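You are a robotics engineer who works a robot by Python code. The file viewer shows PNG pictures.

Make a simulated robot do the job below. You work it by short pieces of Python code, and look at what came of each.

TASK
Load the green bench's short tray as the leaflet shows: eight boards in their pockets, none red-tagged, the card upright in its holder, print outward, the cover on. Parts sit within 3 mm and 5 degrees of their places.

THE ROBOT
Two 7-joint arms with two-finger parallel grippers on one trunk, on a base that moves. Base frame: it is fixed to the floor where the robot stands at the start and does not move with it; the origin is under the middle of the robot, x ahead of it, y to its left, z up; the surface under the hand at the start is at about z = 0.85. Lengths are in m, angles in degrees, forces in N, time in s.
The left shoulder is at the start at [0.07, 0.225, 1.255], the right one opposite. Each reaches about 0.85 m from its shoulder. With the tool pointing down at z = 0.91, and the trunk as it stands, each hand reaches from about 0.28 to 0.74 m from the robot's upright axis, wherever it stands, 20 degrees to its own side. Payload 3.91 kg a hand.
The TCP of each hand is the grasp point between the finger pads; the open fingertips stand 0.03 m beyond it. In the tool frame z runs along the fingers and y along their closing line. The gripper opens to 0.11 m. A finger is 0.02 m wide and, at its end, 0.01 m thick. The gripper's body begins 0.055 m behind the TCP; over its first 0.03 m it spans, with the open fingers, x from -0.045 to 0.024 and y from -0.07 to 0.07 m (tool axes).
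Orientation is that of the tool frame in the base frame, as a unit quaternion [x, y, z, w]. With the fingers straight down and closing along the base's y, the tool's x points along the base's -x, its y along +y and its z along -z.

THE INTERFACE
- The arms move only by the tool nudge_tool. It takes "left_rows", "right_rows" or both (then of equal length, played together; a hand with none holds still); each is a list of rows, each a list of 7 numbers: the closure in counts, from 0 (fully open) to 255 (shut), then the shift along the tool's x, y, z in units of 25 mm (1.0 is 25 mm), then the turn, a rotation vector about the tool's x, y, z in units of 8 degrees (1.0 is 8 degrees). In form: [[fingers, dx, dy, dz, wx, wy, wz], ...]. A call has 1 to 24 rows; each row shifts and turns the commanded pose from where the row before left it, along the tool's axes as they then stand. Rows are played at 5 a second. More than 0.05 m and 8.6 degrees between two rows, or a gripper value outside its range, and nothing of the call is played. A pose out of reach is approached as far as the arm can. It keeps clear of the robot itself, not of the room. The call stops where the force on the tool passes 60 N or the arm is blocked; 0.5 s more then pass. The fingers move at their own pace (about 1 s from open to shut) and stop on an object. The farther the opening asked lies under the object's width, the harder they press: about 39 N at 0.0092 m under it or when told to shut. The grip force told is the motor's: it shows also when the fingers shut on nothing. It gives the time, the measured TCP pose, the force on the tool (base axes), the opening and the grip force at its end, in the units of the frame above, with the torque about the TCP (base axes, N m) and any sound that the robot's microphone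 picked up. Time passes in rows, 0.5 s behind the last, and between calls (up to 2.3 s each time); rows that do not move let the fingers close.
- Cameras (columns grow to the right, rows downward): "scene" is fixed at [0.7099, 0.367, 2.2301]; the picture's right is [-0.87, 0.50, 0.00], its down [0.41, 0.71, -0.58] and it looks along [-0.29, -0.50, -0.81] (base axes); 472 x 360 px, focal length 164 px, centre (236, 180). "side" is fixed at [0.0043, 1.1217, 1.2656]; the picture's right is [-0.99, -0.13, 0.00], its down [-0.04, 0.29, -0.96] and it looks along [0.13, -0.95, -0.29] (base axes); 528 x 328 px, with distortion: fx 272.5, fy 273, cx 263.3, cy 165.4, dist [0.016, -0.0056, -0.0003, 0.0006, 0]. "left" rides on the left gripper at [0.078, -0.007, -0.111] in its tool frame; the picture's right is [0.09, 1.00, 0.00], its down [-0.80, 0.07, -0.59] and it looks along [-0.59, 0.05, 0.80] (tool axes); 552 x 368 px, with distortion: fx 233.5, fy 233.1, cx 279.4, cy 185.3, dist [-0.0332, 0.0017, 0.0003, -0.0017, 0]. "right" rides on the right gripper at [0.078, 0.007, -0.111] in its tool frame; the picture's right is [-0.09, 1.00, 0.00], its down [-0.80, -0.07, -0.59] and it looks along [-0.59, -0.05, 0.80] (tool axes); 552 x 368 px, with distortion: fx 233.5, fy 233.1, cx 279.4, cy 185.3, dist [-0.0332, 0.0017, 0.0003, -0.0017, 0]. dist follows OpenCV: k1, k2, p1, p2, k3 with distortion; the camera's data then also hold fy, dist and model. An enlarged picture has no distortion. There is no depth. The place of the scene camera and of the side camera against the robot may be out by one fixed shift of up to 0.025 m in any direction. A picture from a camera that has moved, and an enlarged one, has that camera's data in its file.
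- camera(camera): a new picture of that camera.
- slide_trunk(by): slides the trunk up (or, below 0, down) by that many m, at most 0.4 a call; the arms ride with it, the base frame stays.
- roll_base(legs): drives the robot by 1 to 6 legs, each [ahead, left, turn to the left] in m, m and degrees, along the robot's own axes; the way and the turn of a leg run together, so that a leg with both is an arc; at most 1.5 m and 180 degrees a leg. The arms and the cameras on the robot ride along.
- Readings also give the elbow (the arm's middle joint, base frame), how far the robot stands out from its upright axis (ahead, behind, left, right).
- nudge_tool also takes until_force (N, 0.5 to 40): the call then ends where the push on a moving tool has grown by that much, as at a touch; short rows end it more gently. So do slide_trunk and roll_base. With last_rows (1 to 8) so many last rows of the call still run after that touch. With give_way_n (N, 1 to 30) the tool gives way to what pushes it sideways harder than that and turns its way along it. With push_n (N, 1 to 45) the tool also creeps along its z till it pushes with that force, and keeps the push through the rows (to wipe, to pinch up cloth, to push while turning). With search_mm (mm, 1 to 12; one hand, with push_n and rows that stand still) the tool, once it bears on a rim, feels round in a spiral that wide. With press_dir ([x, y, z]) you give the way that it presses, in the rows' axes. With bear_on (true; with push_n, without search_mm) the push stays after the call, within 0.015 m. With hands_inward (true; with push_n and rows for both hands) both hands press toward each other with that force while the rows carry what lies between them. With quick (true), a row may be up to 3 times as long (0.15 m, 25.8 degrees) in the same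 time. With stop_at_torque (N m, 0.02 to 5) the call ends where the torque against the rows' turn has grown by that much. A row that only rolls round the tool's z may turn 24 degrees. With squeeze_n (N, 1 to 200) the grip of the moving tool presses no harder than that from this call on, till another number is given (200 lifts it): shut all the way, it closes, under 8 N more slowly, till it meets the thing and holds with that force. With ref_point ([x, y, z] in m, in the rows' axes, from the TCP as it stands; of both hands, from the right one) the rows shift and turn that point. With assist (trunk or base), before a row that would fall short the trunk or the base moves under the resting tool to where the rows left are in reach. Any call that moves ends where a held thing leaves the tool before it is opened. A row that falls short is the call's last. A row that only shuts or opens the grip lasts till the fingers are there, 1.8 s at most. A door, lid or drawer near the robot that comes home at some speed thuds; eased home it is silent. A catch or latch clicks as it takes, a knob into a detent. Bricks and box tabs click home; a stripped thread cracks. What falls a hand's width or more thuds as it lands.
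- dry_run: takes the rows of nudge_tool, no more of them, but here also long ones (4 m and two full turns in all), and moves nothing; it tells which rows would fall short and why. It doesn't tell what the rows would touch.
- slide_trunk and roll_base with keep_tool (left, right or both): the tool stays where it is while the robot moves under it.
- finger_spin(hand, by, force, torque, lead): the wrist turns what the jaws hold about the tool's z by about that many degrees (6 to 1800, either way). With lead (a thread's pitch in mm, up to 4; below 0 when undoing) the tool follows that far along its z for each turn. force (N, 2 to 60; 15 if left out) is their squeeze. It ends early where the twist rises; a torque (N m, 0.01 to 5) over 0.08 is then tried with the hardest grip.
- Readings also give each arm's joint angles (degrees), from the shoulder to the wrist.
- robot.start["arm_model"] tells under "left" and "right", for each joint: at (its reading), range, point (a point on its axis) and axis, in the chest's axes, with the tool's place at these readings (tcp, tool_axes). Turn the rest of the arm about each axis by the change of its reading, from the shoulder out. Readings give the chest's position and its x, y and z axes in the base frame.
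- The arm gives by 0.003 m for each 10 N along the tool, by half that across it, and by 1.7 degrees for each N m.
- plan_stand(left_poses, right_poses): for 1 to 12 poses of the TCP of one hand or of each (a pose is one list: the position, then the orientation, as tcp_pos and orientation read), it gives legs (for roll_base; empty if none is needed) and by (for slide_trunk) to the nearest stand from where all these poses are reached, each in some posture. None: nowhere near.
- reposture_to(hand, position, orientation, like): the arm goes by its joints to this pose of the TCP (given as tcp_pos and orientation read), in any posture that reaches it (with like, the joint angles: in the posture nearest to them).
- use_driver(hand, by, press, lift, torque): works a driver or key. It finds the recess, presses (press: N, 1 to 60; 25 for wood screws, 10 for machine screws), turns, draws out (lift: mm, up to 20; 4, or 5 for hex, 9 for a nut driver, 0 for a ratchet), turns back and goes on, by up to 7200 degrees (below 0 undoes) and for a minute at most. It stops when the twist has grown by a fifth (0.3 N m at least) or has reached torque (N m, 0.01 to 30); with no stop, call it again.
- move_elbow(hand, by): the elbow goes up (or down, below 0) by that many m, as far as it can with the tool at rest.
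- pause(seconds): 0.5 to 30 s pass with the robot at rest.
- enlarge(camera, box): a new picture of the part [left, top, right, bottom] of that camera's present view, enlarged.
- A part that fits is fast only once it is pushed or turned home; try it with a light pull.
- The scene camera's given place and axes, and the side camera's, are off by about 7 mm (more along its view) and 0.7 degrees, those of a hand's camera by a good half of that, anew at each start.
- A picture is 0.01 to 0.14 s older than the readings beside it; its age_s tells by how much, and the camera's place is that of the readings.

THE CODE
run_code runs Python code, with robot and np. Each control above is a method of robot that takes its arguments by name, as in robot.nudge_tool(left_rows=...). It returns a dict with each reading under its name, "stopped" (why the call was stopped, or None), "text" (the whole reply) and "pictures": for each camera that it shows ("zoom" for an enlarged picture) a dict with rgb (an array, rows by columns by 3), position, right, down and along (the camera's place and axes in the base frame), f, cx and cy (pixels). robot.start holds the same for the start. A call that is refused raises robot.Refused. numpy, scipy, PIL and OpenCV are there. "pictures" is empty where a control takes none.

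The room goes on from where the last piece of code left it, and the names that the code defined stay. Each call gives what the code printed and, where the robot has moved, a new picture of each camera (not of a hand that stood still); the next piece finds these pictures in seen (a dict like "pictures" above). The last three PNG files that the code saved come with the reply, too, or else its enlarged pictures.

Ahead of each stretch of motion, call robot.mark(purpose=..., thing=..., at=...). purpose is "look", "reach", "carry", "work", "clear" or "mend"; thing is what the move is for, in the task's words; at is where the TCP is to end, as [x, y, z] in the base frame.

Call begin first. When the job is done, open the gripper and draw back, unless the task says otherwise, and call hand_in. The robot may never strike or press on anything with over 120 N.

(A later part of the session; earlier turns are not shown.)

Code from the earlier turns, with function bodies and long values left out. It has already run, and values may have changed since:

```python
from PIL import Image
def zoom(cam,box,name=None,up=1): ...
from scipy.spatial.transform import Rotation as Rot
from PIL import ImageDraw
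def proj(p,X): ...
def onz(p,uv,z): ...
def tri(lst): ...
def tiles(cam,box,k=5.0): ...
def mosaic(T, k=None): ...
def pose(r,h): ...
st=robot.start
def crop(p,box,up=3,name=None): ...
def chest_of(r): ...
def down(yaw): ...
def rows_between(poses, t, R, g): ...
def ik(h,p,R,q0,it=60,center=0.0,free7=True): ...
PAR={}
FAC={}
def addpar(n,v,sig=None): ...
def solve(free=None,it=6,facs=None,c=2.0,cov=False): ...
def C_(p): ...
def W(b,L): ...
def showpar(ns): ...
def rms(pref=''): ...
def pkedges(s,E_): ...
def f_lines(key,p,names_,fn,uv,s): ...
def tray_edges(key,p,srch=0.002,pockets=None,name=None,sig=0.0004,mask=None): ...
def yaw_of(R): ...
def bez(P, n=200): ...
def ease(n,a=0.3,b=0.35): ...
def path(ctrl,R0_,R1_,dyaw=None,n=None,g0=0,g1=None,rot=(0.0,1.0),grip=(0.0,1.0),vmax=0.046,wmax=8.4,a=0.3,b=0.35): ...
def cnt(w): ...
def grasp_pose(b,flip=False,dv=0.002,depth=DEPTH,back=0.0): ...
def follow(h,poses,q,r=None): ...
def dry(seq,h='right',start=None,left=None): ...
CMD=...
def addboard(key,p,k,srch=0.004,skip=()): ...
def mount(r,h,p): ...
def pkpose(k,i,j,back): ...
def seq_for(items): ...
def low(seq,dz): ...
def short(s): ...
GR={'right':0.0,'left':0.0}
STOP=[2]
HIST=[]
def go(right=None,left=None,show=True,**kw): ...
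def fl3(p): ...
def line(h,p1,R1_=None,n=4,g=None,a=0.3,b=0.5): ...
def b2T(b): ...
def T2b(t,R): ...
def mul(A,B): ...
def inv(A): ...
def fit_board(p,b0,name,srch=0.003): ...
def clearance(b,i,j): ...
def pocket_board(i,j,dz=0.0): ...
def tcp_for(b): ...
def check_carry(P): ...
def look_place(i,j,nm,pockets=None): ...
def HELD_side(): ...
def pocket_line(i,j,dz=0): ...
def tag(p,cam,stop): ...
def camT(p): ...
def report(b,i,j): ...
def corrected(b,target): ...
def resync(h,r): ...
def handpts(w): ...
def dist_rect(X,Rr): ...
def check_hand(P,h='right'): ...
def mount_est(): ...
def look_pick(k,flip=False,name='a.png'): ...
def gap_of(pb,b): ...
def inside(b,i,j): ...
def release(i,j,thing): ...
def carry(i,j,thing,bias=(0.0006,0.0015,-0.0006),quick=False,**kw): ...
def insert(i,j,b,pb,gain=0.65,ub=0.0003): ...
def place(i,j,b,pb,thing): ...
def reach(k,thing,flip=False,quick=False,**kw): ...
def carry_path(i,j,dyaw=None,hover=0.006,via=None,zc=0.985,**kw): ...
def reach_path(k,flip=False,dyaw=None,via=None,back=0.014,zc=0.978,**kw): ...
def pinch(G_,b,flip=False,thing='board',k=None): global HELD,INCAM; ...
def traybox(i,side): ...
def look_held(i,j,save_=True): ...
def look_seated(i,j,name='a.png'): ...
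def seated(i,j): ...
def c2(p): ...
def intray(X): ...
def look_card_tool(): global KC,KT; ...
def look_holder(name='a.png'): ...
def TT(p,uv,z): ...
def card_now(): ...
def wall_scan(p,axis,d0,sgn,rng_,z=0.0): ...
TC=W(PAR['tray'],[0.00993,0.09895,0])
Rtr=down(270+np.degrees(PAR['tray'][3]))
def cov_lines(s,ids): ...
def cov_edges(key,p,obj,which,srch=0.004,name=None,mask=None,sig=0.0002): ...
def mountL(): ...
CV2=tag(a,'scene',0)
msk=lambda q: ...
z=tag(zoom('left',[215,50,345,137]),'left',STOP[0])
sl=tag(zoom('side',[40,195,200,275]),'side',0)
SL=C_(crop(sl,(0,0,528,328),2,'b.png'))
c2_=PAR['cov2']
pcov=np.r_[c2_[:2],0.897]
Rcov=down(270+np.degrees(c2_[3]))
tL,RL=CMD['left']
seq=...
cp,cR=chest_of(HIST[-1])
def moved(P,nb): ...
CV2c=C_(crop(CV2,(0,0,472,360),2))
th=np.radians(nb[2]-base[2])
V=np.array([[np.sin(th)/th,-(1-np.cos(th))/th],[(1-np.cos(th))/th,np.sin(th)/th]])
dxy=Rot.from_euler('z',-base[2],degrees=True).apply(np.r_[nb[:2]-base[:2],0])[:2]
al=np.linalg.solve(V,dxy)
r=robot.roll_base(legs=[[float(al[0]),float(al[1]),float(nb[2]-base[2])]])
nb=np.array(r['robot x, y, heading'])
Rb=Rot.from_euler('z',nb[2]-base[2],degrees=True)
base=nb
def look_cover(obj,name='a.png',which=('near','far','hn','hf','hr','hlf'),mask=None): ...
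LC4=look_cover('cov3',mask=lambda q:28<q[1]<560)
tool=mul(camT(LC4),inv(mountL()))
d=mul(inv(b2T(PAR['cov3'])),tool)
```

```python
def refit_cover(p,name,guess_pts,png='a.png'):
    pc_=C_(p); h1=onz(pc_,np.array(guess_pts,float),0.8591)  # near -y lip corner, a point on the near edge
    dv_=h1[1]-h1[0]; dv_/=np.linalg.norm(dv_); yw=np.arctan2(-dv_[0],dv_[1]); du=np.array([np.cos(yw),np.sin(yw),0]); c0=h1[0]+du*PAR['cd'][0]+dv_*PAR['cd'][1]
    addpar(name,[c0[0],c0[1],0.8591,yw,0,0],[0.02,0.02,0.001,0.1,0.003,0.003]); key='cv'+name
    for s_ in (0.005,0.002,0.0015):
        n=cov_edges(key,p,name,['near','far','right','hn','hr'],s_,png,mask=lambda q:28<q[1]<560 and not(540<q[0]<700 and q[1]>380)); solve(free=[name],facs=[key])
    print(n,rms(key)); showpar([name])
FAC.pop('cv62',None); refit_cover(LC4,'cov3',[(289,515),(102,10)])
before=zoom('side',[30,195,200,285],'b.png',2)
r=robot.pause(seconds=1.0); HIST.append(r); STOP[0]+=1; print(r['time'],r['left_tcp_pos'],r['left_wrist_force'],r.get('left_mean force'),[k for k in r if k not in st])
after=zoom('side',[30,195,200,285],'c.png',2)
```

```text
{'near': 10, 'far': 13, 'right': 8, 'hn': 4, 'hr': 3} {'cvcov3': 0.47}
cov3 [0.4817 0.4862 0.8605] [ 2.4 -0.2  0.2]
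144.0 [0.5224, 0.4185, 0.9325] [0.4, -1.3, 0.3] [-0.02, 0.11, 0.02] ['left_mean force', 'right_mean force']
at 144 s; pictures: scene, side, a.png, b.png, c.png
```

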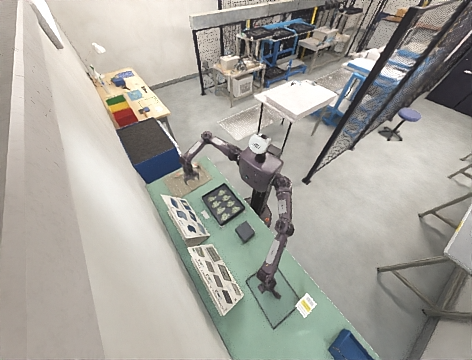

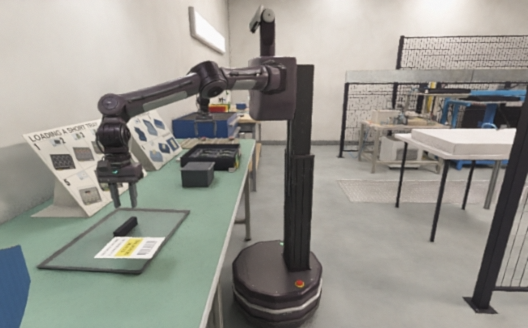

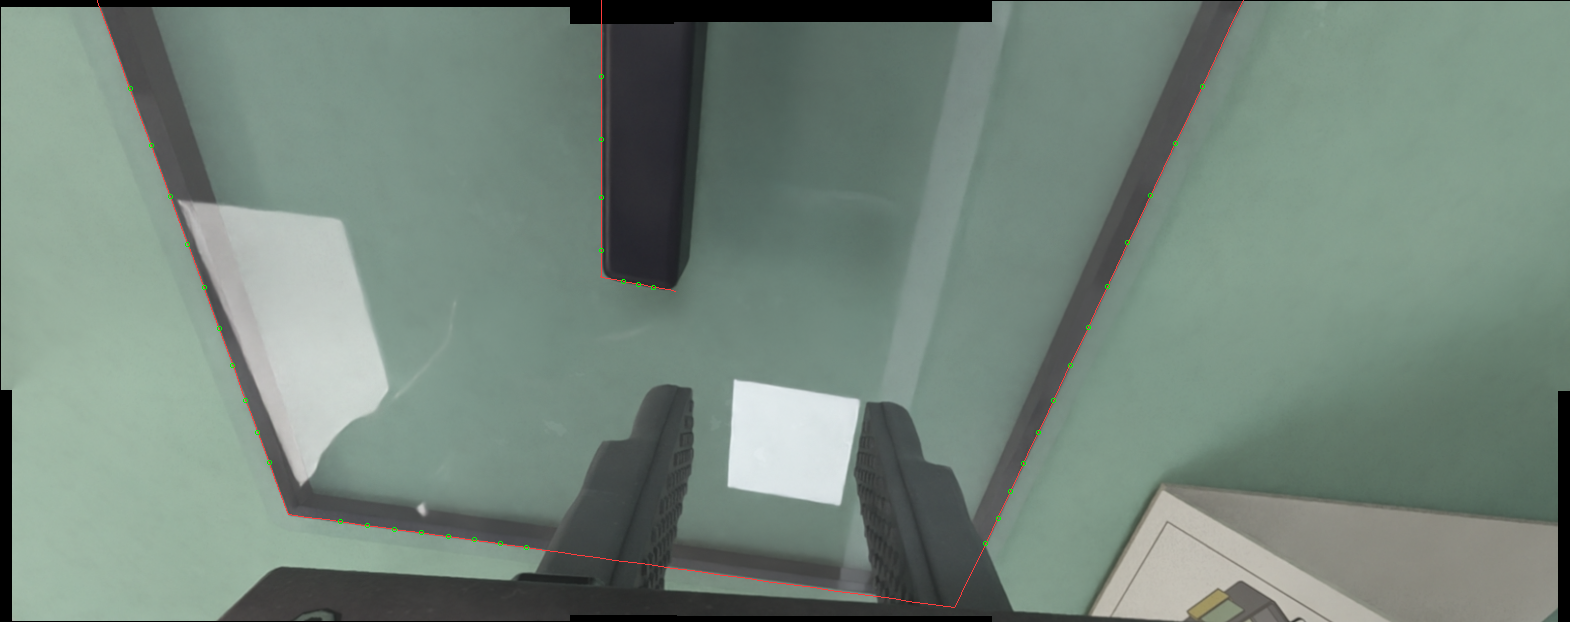

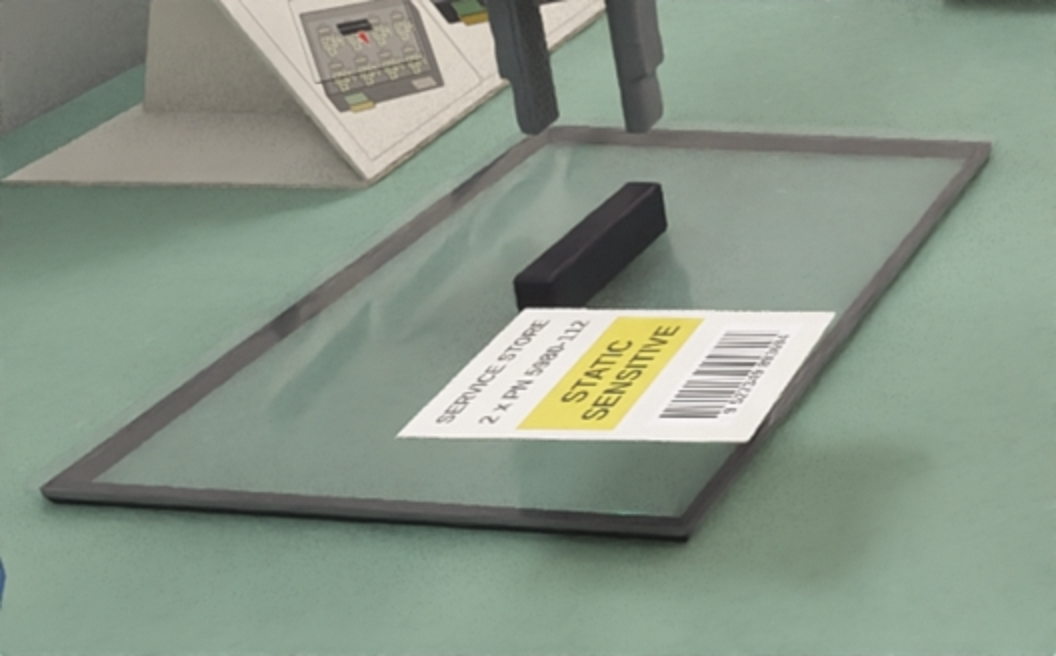

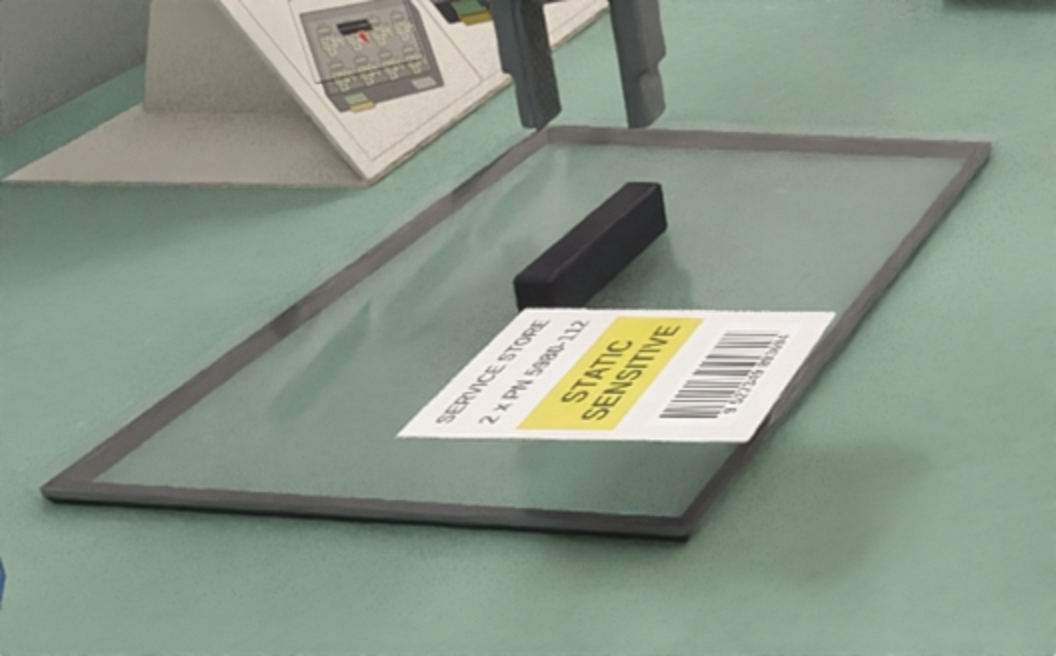

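```python
CMD['left']=(pose(r,'left')[0]+[0.0005,0.001,0.0007],CMD['left'][1]); tL,RL=CMD['left']
c3=PAR['cov3']; pcov=np.r_[c3[:2],0.897]; Rcov=down(270+np.degrees(c3[3])); cp,cR=chest_of(HIST[-1])
seq=[(pcov+[0,0,0.03],Rcov),(pcov,Rcov),(pcov+[0,0,0.02],Rcov),(pcov+[0,-0.08,0.03],Rcov),(pcov+[0,-0.16,0.10],Rcov),(np.r_[TC[:2],0.995],Rtr),(np.r_[TC[:2],0.955],Rtr),(np.r_[TC[:2],1.03],Rtr)]
for nb in [base,(0.15,-0.235,14),(0.145,-0.22,15),(0.155,-0.225,13),(0.15,-0.215,18.2)]:
    s2=[moved(P,nb) for P in seq]; out=[]
    for P in (s2[1],s2[5],s2[6]):
        q,e,pts=ik('left',cR.T@(P[0]-cp),Rot.from_matrix(cR.T)*P[1],[90,30,-125,50,-65,25,-10],it=50,center=20); out.append((np.round(q).astype(int).tolist(),round(float(e),4)))
    print(nb,out,robot.dry_run(left_rows=rows_between(s2,tL,RL,0))['text'][:150])
```

```text
[ 0.1179 -0.2373 18.2   ] [([79, 32, -147, 12, -48, 59, -6], 0.0334), ([112, -16, -110, 95, -62, 19, 99], 0.0), ([104, -17, -111, 92, -64, 13, 96], 0.0)] left hand would fall short: row 1, 2, 3 (row 1: joint 3 at its end (1 is at the shoulder); short by 0.007 m and 0.0 degrees; another posture of the ar
(0.15, -0.235, 14) [([84, 50, -122, 28, -67, 30, -26], 0.0), ([115, -12, -110, 104, -60, 17, 108], 0.0), ([106, -13, -112, 101, -62, 10, 105], 0.0)] every row is in reach
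(0.145, -0.22, 15) [([86, 51, -121, 35, -67, 26, -23], 0.0), ([113, -15, -109, 100, -61, 18, 107], 0.0), ([105, -16, -111, 97, -64, 11, 104], 0.0)] every row is in reach
(0.155, -0.225, 13) [([86, 57, -120, 39, -67, 24, -24], 0.0), ([115, -13, -110, 104, -60, 17, 110], 0.0), ([106, -13, -112, 101, -62, 10, 107], 0.0)] every row is in reach
(0.15, -0.215, 18.2) [([86, 47, -121, 34, -67, 26, -22], 0.0), ([113, -19, -107, 97, -63, 18, 105], 0.0), ([103, -20, -109, 94, -66, 11, 102], 0.0)] every row is in reach
at 144 s; pictures: scene, side
```

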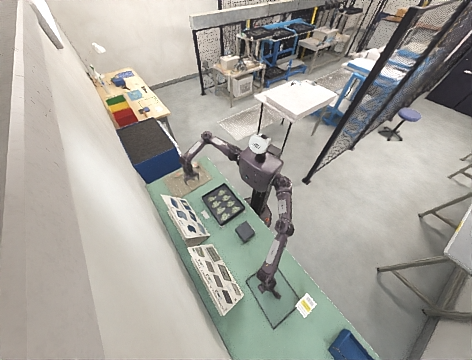

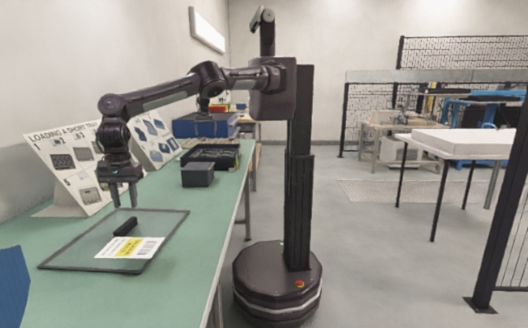

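```python
nb=np.array([0.146,-0.222,15.0]); th=np.radians(nb[2]-base[2]); V=np.array([[np.sin(th)/th,-(1-np.cos(th))/th],[(1-np.cos(th))/th,np.sin(th)/th]])
dxy=Rot.from_euler('z',-base[2],degrees=True).apply(np.r_[nb[:2]-base[:2],0])[:2]; al=np.linalg.solve(V,dxy); print(al)
robot.mark(purpose='reach',thing='cover, which slid away',at=fl3(pcov))
r=robot.roll_base(legs=[[float(al[0]),float(al[1]),float(nb[2]-base[2])]],keep_tool='left'); STOP[0]+=1; HIST.append(r); print(r['stopped'],r['robot x, y, heading'],r['left_tcp_pos'],r['right_tcp_pos'],r['left_joint angles'])
base=np.array(r['robot x, y, heading'])
CMD['right']=pose(r,'right'); t,R=pose(r,'left'); print('turned',np.degrees((R*CMD['left'][1].inv()).as_rotvec())); CMD['left']=(t,Rot.from_euler('z',yaw_of(R)-yaw_of(CMD['left'][1]),degrees=True)*CMD['left'][1])
tL,RL=CMD['left']; ph=pcov+[0,0,0.026]
P=path([tL,ph+[0.005,-0.008,0.012],ph],RL,Rcov,g0=GR['left'],n=6,a=0.35,b=0.45)
dr=robot.dry_run(left_rows=rows_between(P+seq[1:],tL,RL,0))['text']; print(dr)
if dr.startswith('every'):
    r=go(left=P)
    addpar('cov4',PAR['cov3'],[0.02,0.02,0.002,0.1,0.004,0.004])
    LC5=look_cover('cov4',mask=lambda q:28<q[1]<560); tool=mul(camT(LC5),inv(mountL())); d=mul(inv(b2T(PAR['cov4'])),tool); print('tool in cover frame',d[0]*1000,np.degrees((d[1]*down(270).inv()).as_rotvec()))
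```

```text
[0.0313 0.0066]
None [0.1478, -0.2229, 15.2] [0.5207, 0.4171, 0.933] [0.6294, -0.6017, 0.966] [97.4, 54.6, -124.1, 55.5, -68.7, 19.4, -4.2]
turned [-0.4196  0.2171  0.6653]
every row is in reach
left t 147.7 pos [0.4832 0.4879 0.9227] err mm [ 1.5  1.7 -0.3] deg [-0.33  0.32 -0.12] F [-0.2, -0.7, -0.1] M [-0.02, 0.03, 0.02] w 0.0398 g 0.1 q [92.6, 52.0, -129.6, 38.2, -66.2, 30.0, -20.9]
STOPPED None {"left joints allow a turn about the tool's z of": [160.0, -230.0]}
{'near': 10, 'hlf': 3, 'far': 13, 'hf': 8, 'hn': 8, 'hr': 3} {'cv65': 0.76}
cov4 [0.4826 0.4848 0.8578] [ 2.4  0.  -0.1]
tool in cover frame [ 0.9331  2.2636 63.8657] [-0.2578  0.2767  0.0286]
at 148 s; pictures: scene, right, left, side, a.png
```

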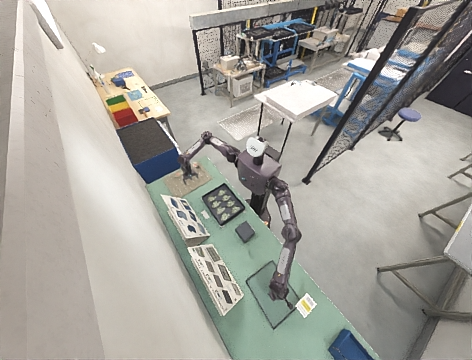

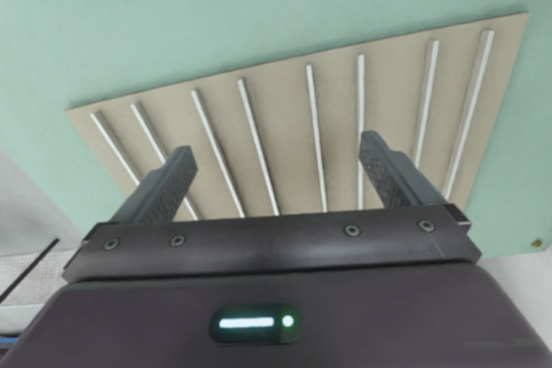

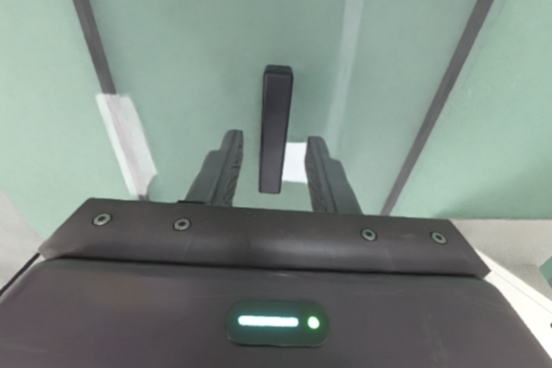

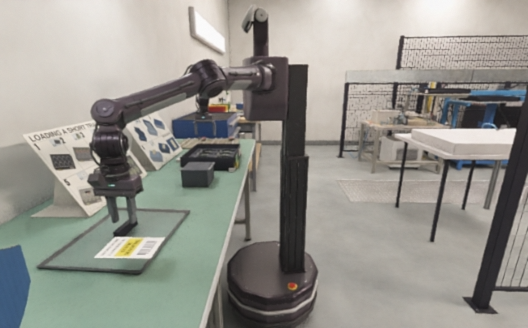

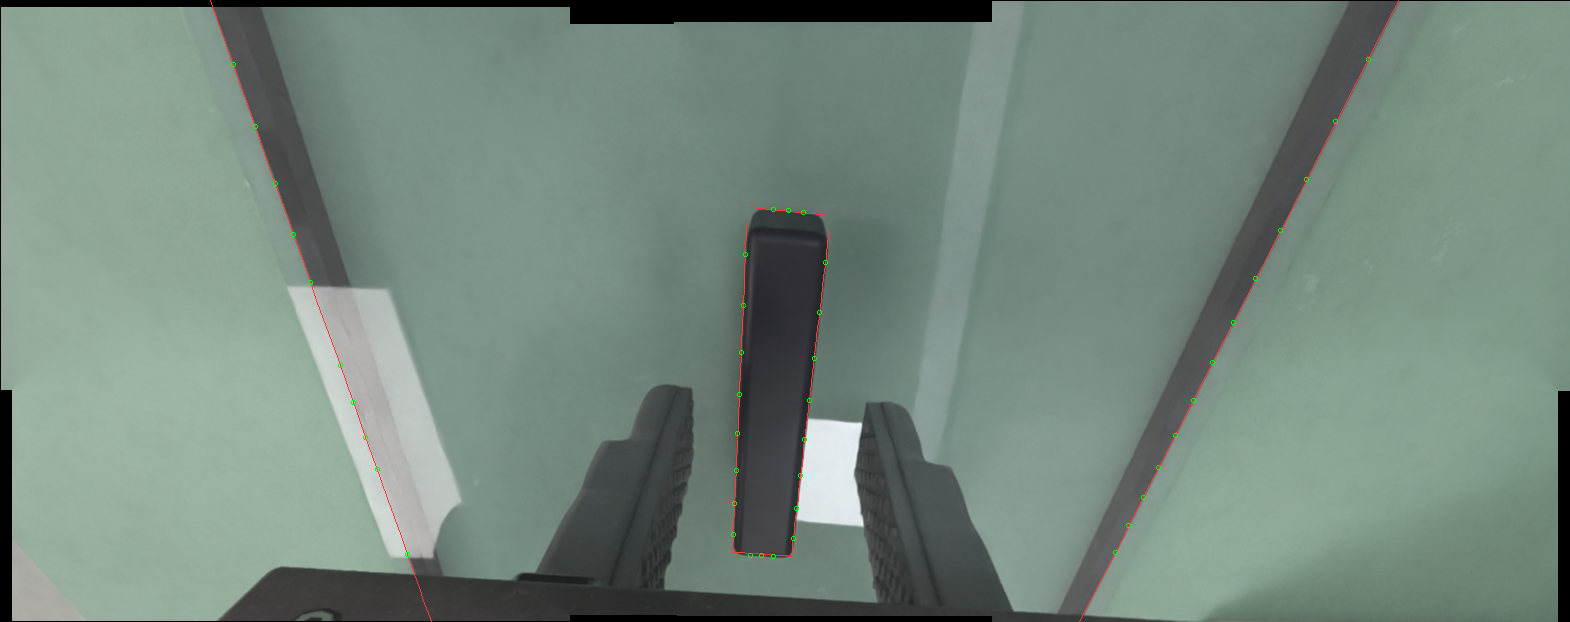

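```python
t,R=CMD['left']; c4=b2T(PAR['cov4']); p=t+c4[1].apply([-0.0009,-0.002,-0.0258]); R2_=Rot.from_rotvec(np.radians([0.15,-0.2,0]))*R
robot.mark(purpose='reach',thing='cover',at=fl3(p))
r=go(left=line('left',p,R2_,4)+[(p,R2_,GR['left']),(p,R2_,255)],squeeze_n=38)
addpar('cov5',PAR['cov4'],[0.02,0.02,0.003,0.1,0.01,0.01])
def cmask(q): return 28<q[1]<560
LC6=look_cover('cov5',which=('near','far','hn','hf','hlf'),mask=lambda q:28<q[1]<560 and not(600<q[0]<950 and q[1]>370))
COVCAM=mul(inv(camT(LC6)),b2T(PAR['cov5'])); HELDC=mul(mountL(),COVCAM); print('cover in tool',HELDC[0]*1000,np.degrees((HELDC[1]*down(270)).as_rotvec()))
```

```text
left t 149.5 pos [0.4813 0.4851 0.8984] err mm [0.4 1.  1.2] deg [-0.39  0.11  0.04] F [0.4, 1.1, -0.1] M [-0.02, 0.02, -0.03] w 0.0174 g 39.3 q [88.8, 52.1, -127.8, 38.3, -62.8, 29.1, -19.1]
STOPPED None {'left_mean force': [0.23, -0.02, -0.07], 'right_mean force': [-0.24, -0.25, 0.44], "left joints allow a turn about the tool's z of": [160.0, -230.0]}
{'near': 8, 'hlf': 3, 'far': 11, 'hf': 2, 'hn': 2} {'cv66': 0.28}
cov5 [0.4825 0.4849 0.8579] [ 2.4  0.1 -0. ]
cover in tool [ 0.7009  0.2353 38.3775] [0.1851 0.1893 0.0663]
at 150 s; pictures: scene, left, side, a.png
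```

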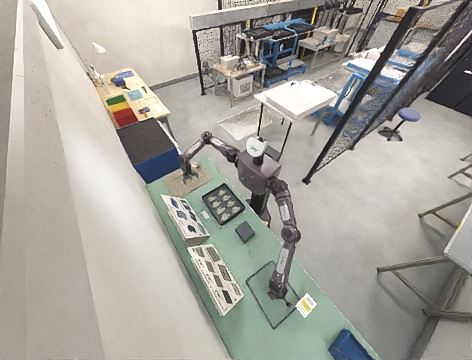

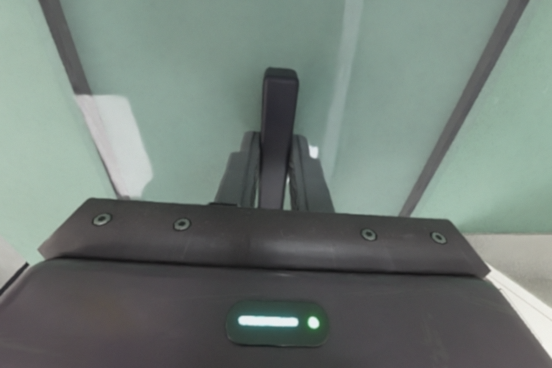

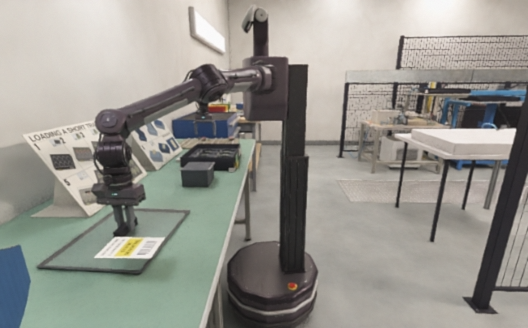

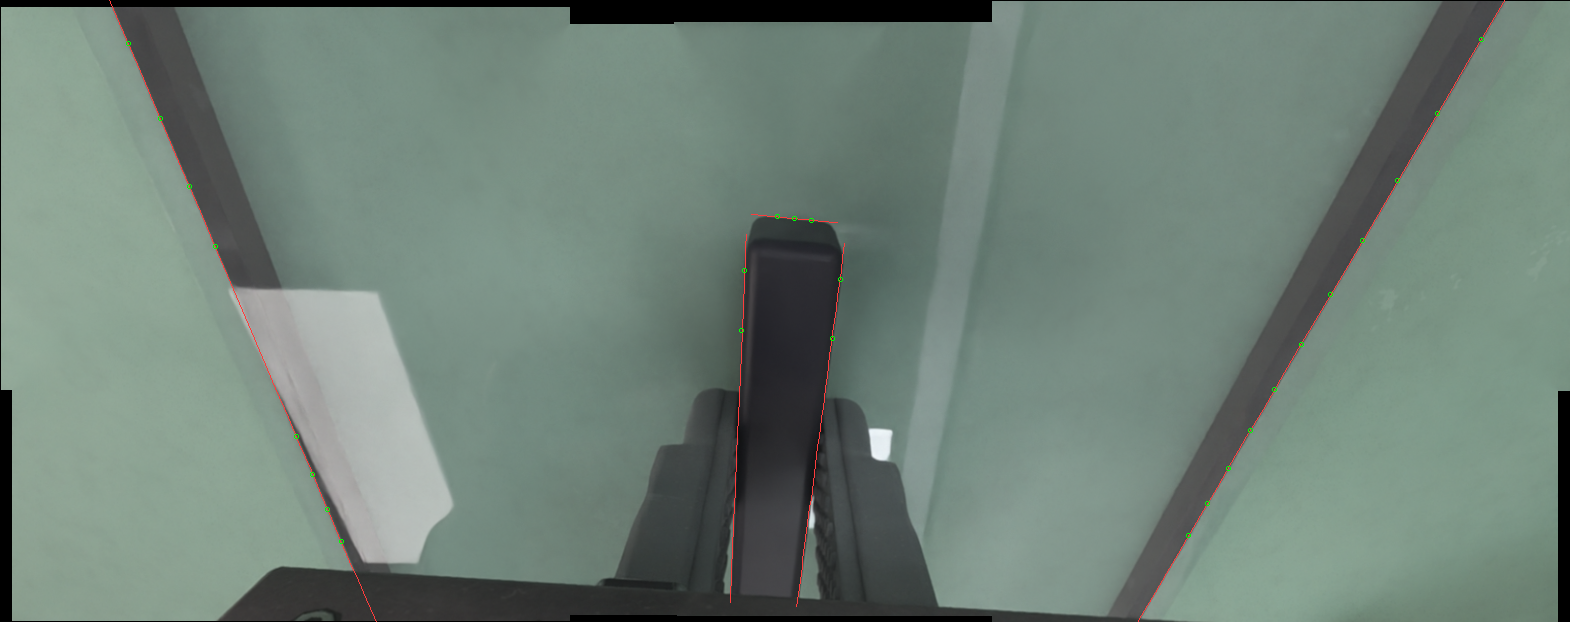

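```python
def cover_target(h): 
    c=W(PAR['tray'],[0.00993,0.09895,0]); return np.r_[c[:2],0.918+h,PAR['tray'][3],0,0]
t,R=CMD['left']; pe,Re=mul(b2T(cover_target(0.018)),inv(HELDC)); print(pe)
ctrl=[t,t+[0,0,0.022],t+[0,-0.07,0.03],t+[0,-0.12,0.105],[0.477,0.15,1.005],[0.472,-0.15,1.003],np.r_[pe[:2],1.0],pe]
P=path(ctrl,R,Re,g0=255,rot=(0.2,0.8),a=0.3,b=0.35,vmax=0.046)
for q in P:
    c=mul((q[0],q[1]),HELDC); print(q[0],'left edge y %.3f top z %.3f | right edge y %.3f lip bottom %.3f'%(c[0][1]+0.158,c[0][2]+0.003,c[0][1]-0.158,c[0][2]-0.009))
dr=robot.dry_run(left_rows=rows_between(P[:24],*CMD['left'],255))['text']; print(len(P),check_hand(P,'left'),dr)
```

```text
[ 0.47   -0.2701  0.9744]
[0.4809 0.483  0.9033] left edge y 0.642 top z 0.868 | right edge y 0.326 lip bottom 0.856
[0.4809 0.4728 0.9151] left edge y 0.632 top z 0.880 | right edge y 0.316 lip bottom 0.868
[0.4809 0.4504 0.9257] left edge y 0.609 top z 0.890 | right edge y 0.293 lip bottom 0.878
[0.4809 0.4209 0.9391] left edge y 0.580 top z 0.904 | right edge y 0.264 lip bottom 0.892
[0.4809 0.39   0.962 ] left edge y 0.549 top z 0.927 | right edge y 0.233 lip bottom 0.915
[0.4805 0.3537 0.9841] left edge y 0.512 top z 0.949 | right edge y 0.196 lip bottom 0.937
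[0.4799 0.3107 0.996 ] left edge y 0.469 top z 0.961 | right edge y 0.153 lip bottom 0.949
[0.4791 0.2661 1.0011] left edge y 0.425 top z 0.966 | right edge y 0.109 lip bottom 0.954
[0.4783 0.2212 1.0032] left edge y 0.380 top z 0.968 | right edge y 0.064 lip bottom 0.956
[0.4775 0.1762 1.004 ] left edge y 0.335 top z 0.969 | right edge y 0.019 lip bottom 0.957
[0.4767 0.1313 1.0042] left edge y 0.290 top z 0.969 | right edge y -0.026 lip bottom 0.957
[0.476  0.0864 1.0042] left edge y 0.245 top z 0.969 | right edge y -0.071 lip bottom 0.957
[0.4752 0.0414 1.0041] left edge y 0.200 top z 0.969 | right edge y -0.116 lip bottom 0.957
[ 0.4744 -0.0035  1.0038] left edge y 0.155 top z 0.968 | right edge y -0.161 lip bottom 0.956
[ 0.4737 -0.0485  1.0035] left edge y 0.110 top z 0.968 | right edge y -0.206 lip bottom 0.956
[ 0.4729 -0.0931  1.003 ] left edge y 0.066 top z 0.968 | right edge y -0.250 lip bottom 0.956
[ 0.4722 -0.136   1.0025] left edge y 0.023 top z 0.967 | right edge y -0.293 lip bottom 0.955
[ 0.4716 -0.1756  1.0017] left edge y -0.017 top z 0.966 | right edge y -0.333 lip bottom 0.954
[ 0.471  -0.2104  0.9999] left edge y -0.052 top z 0.964 | right edge y -0.368 lip bottom 0.952
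[ 0.4705 -0.2389  0.9961] left edge y -0.080 top z 0.961 | right edge y -0.396 lip bottom 0.949
[ 0.4702 -0.2595  0.9894] left edge y -0.101 top z 0.954 | right edge y -0.417 lip bottom 0.942
[ 0.47   -0.2691  0.9798] left edge y -0.110 top z 0.944 | right edge y -0.426 lip bottom 0.932
[ 0.47   -0.2701  0.9744] left edge y -0.112 top z 0.939 | right edge y -0.428 lip bottom 0.927
23 leaflet 0.132 rim 0.055 every row is in reach
at 150 s; pictures: scene, side
```

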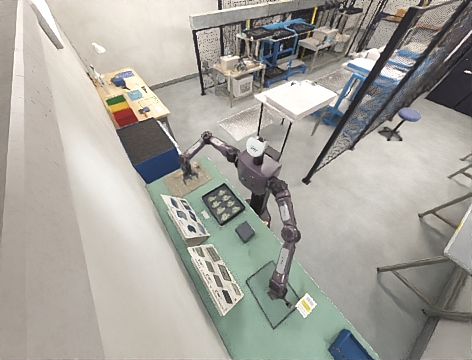

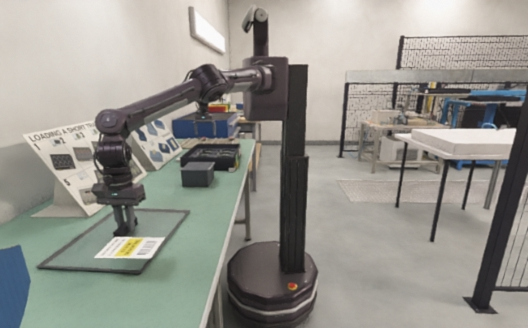

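```python
robot.mark(purpose='carry',thing='cover onto the tray',at=fl3(pe-[0,0,0.018]))
r=go(left=P)
def look_lid(png='a.png'):
    s=STOP[0]; p=tag(mosaic(tiles('left',[0,0,552,215],3.2)),'left',s)
    n1=0
    for s_ in (0.005,0.002,0.0012): n1=tray_edges('te%d'%s,p,s_,name=png); solve(free=[p['stop']])
    print('edges',n1,rms('te%d'%s)); showpar([p['stop']]); return p
LC7=look_lid()
sd_=zoom('side',[165,130,260,185],'b.png',2); sc_=zoom('scene',[190,175,255,232],'c.png',2)
```

```text
left t 155.1 pos [ 0.4711 -0.269   0.9798] err mm [1.1 1.1 5.4] deg [-0.56  0.25 -0.4 ] F [-0.3, 0.0, -2.3] M [-0.03, 0.0, 0.0] w 0.0176 g 39.0 q [103.7, -11.7, -105.3, 100.3, -69.0, 9.7, 102.6]
STOPPED None {"left joints allow a turn about the tool's z of": [110.0, -70.0]}
edges 15 {'te67': 0.12}
n_left_67 [0.02 0.   0.03] [ 0.1 -0.2  0.2]
at 155 s; pictures: scene, left, side, a.png, b.png, c.png
```

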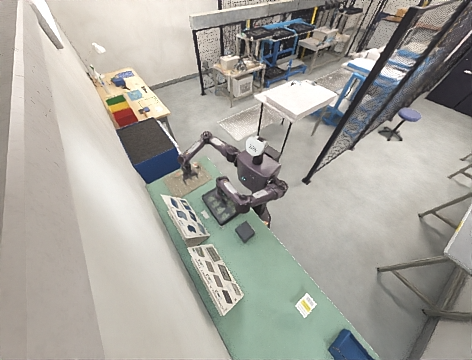

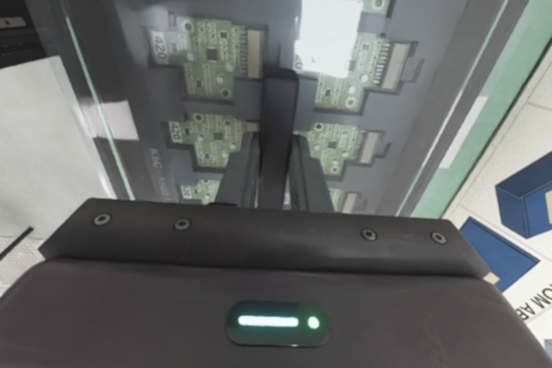

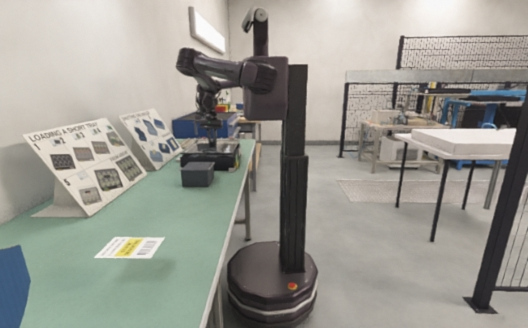

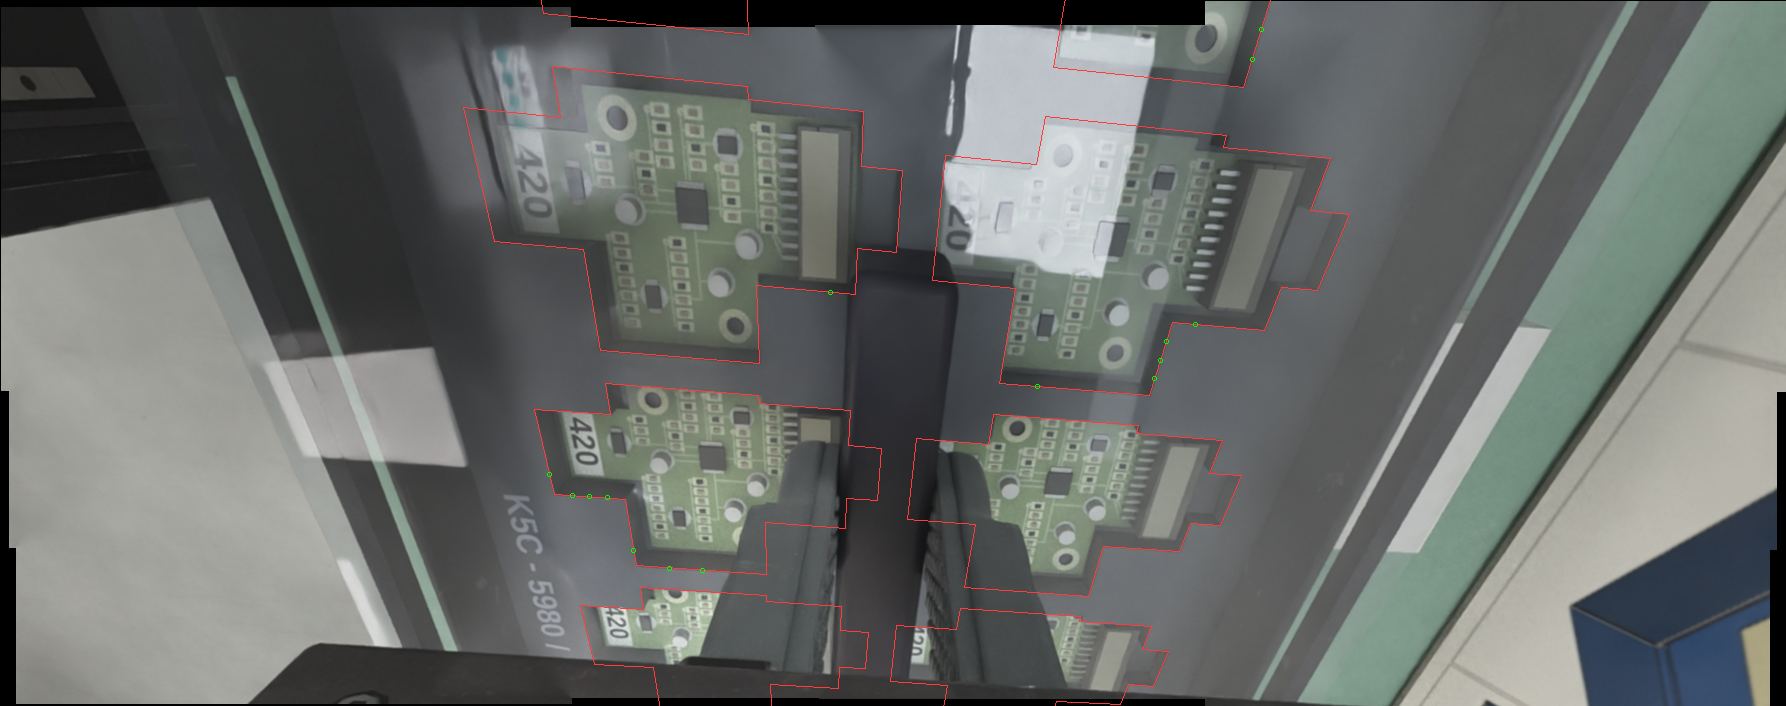

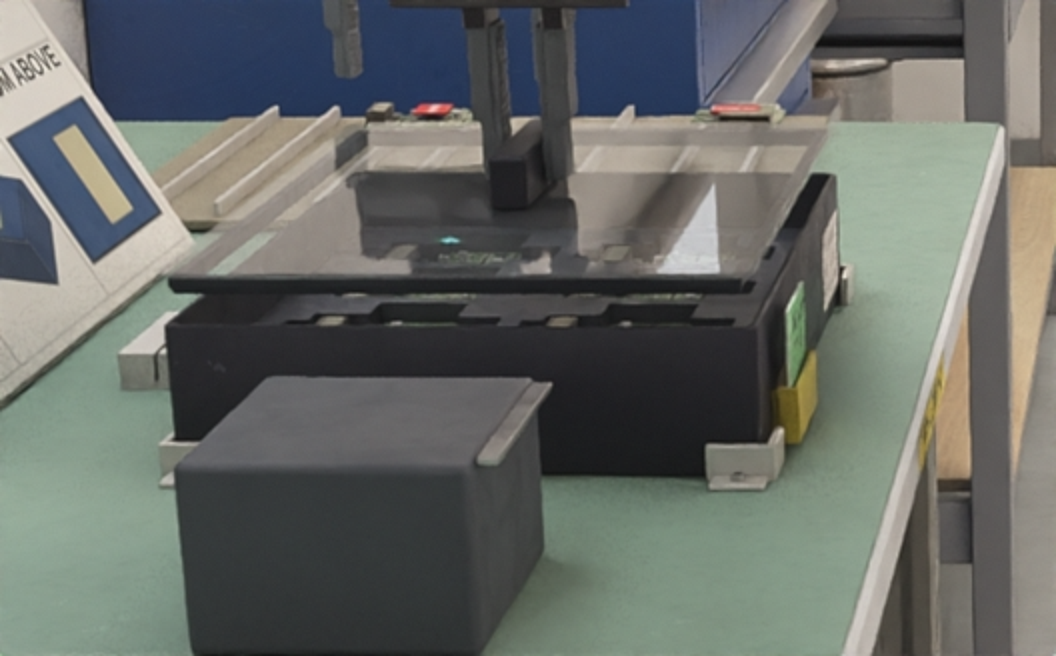

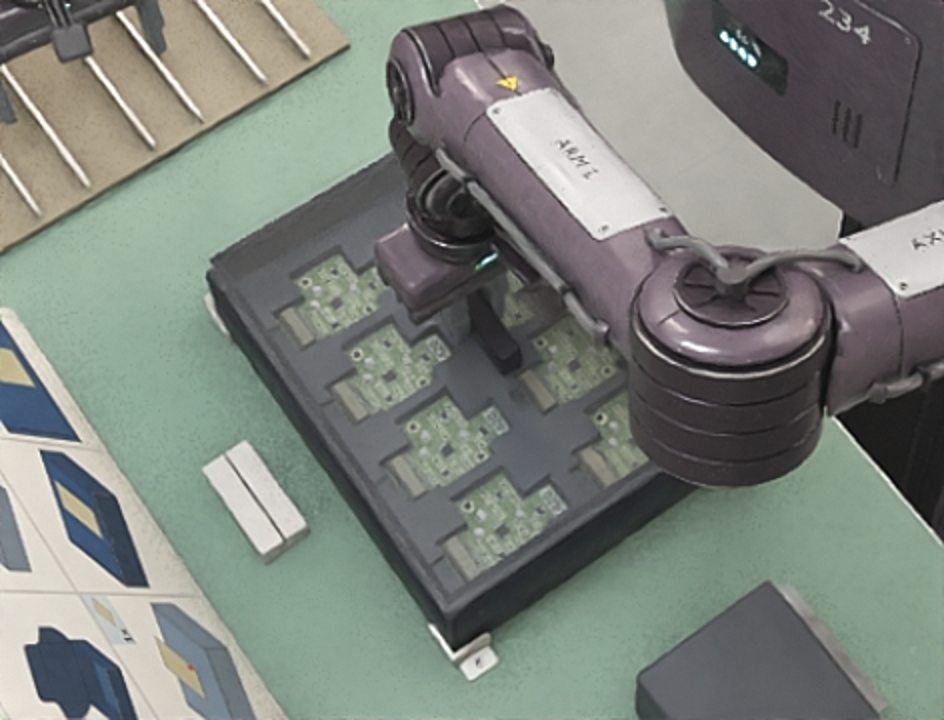

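```python
import inspect
print(CMD,GR)
bc=T2b(*mul(camT(LC7),COVCAM))
print(bc, cover_target(0.02))
```

```text
{'right': (array([ 0.6294, -0.6017,  0.966 ]), Rotation.from_matrix(array([[-0.0226,  0.9997, -0.0043],
                            [ 0.9997,  0.0226,  0.0042],
                            [ 0.0043, -0.0042, -1.    ]]))), 'left': (array([ 0.47  , -0.2701,  0.9744]), Rotation.from_matrix(array([[-0.1058,  0.9944,  0.0036],
                            [ 0.9944,  0.1058, -0.0029],
                            [-0.0033,  0.0032, -1.    ]])))} {'right': 0.0, 'left': 255.0}
[ 0.4701 -0.2681  0.9409  0.0984  0.0045 -0.009 ] [ 0.4703 -0.2695  0.938   0.1048  0.      0.    ]
at 155 s; pictures: none, as the robot has not moved
```

```python
zoom('side',[165,130,260,185],'a.png',1.5)
Image.fromarray(np.asarray(LC7['rgb']).astype(np.uint8)).save('b.png')
pc=C_(seen['scene']) if 'stop' in seen.get('scene',{}) else None
p=robot.camera(camera='scene')['pictures']['scene']
uv=proj(p,np.array([0.47,-0.2695,0.92])); print(uv)
zoom('scene',[int(uv[0]-40),int(uv[1]-32),int(uv[0]+40),int(uv[1]+32)],'c.png',1.5)
```

```text
[223.6925 204.0619]
at 155 s; pictures: a.png, b.png, c.png
```

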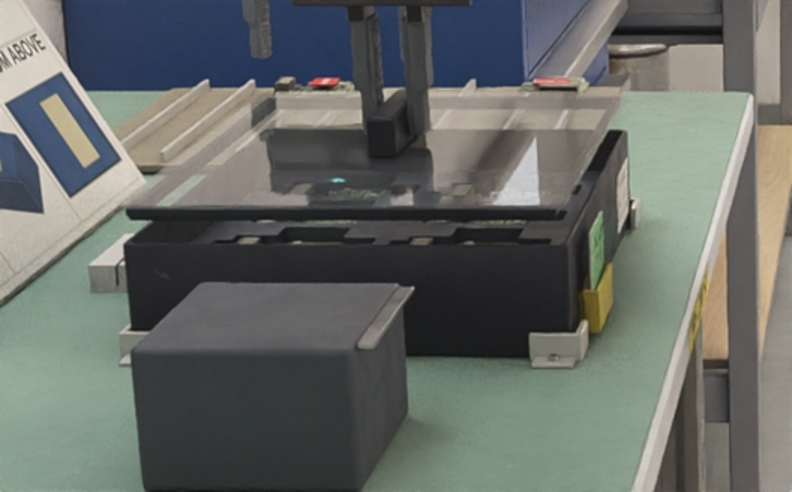

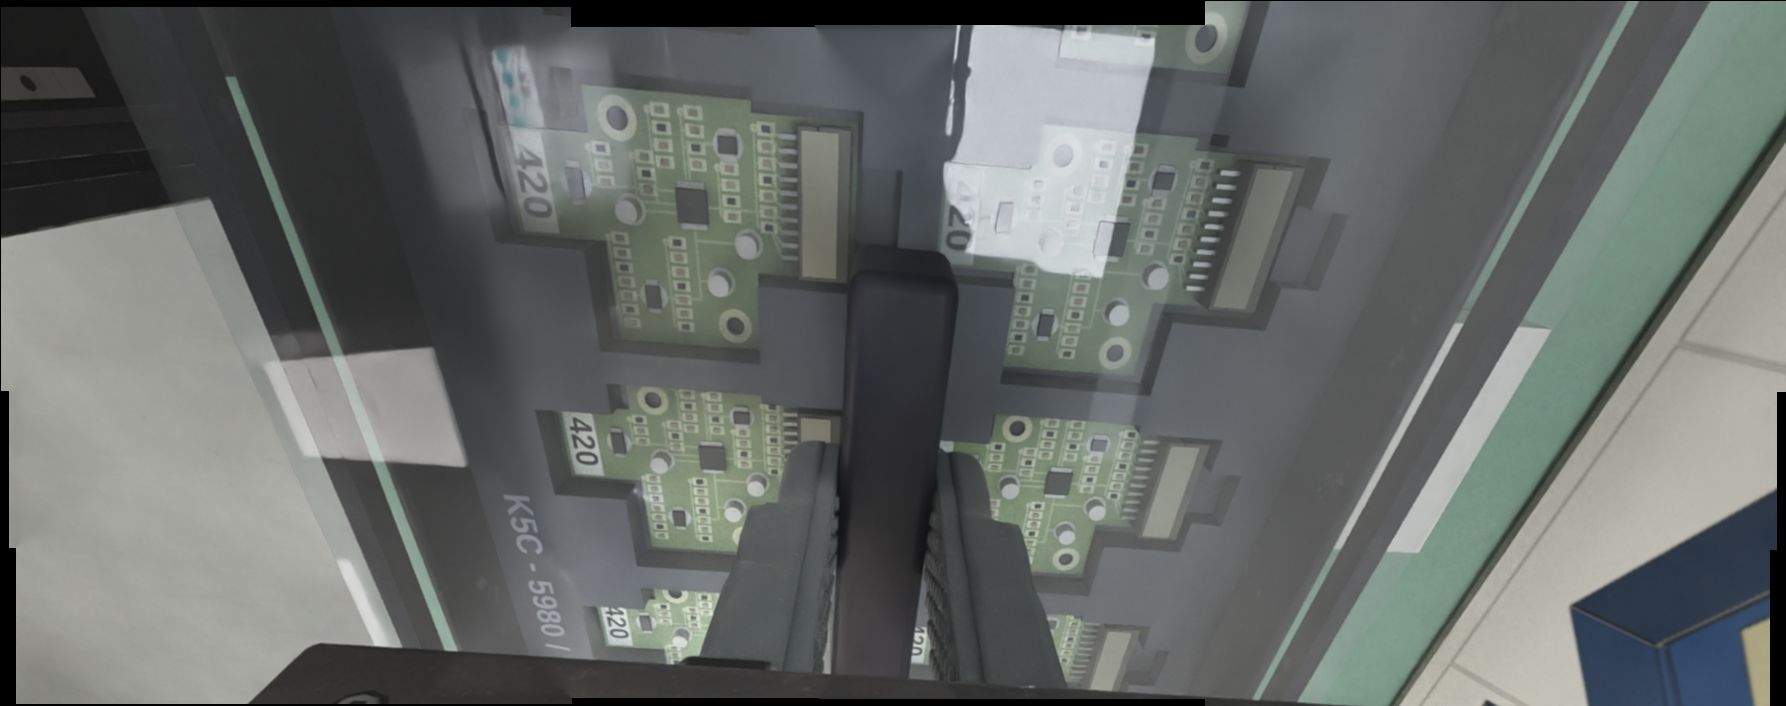

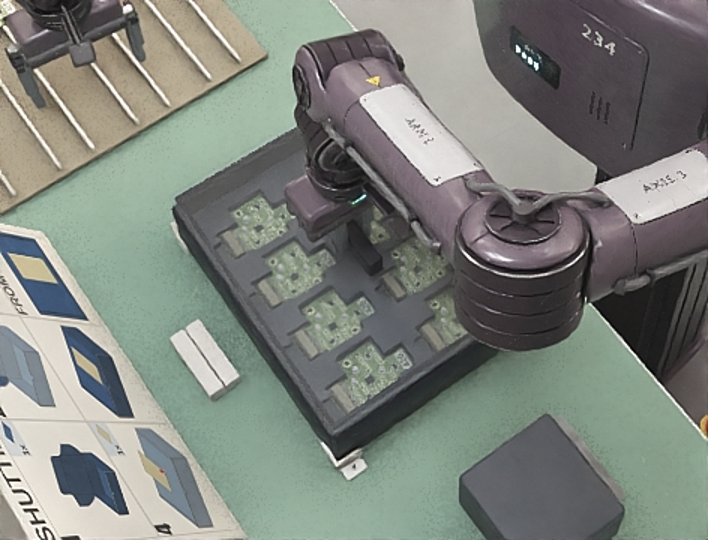

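```python
print(PAR['cd'])
pc=C_(LC7)
I=Image.fromarray(np.asarray(LC7['rgb']).astype(np.uint8)); I=I.point(lambda v:int(255*(v/255)**0.6)); D=ImageDraw.Draw(I)
def dl(A,B,col):
    X=np.linspace(A,B,80); X=X[(X-pc['position'])@pc['along']>0.04]
    for q in proj(pc,X): D.ellipse([q[0]-1.2,q[1]-1.2,q[0]+1.2,q[1]+1.2],fill=col)
T=PAR['tray']; zr=0.918-T[2]
for u in (-0.11585,0.1357):
    dl(W(T,[u,-0.0569,zr]),W(T,[u,0.2548,zr]),(255,255,0))
for u in (-0.12445,0.12445):
    dl(W(bc,[u,-0.154,0]),W(bc,[u,0.154,0]),(255,0,0))
I.save('a.png')
```

```text
[0.1245 0.1542 0.009  0.0454 0.0257 0.0001 0.0006]
at 155 s; pictures: a.png
```

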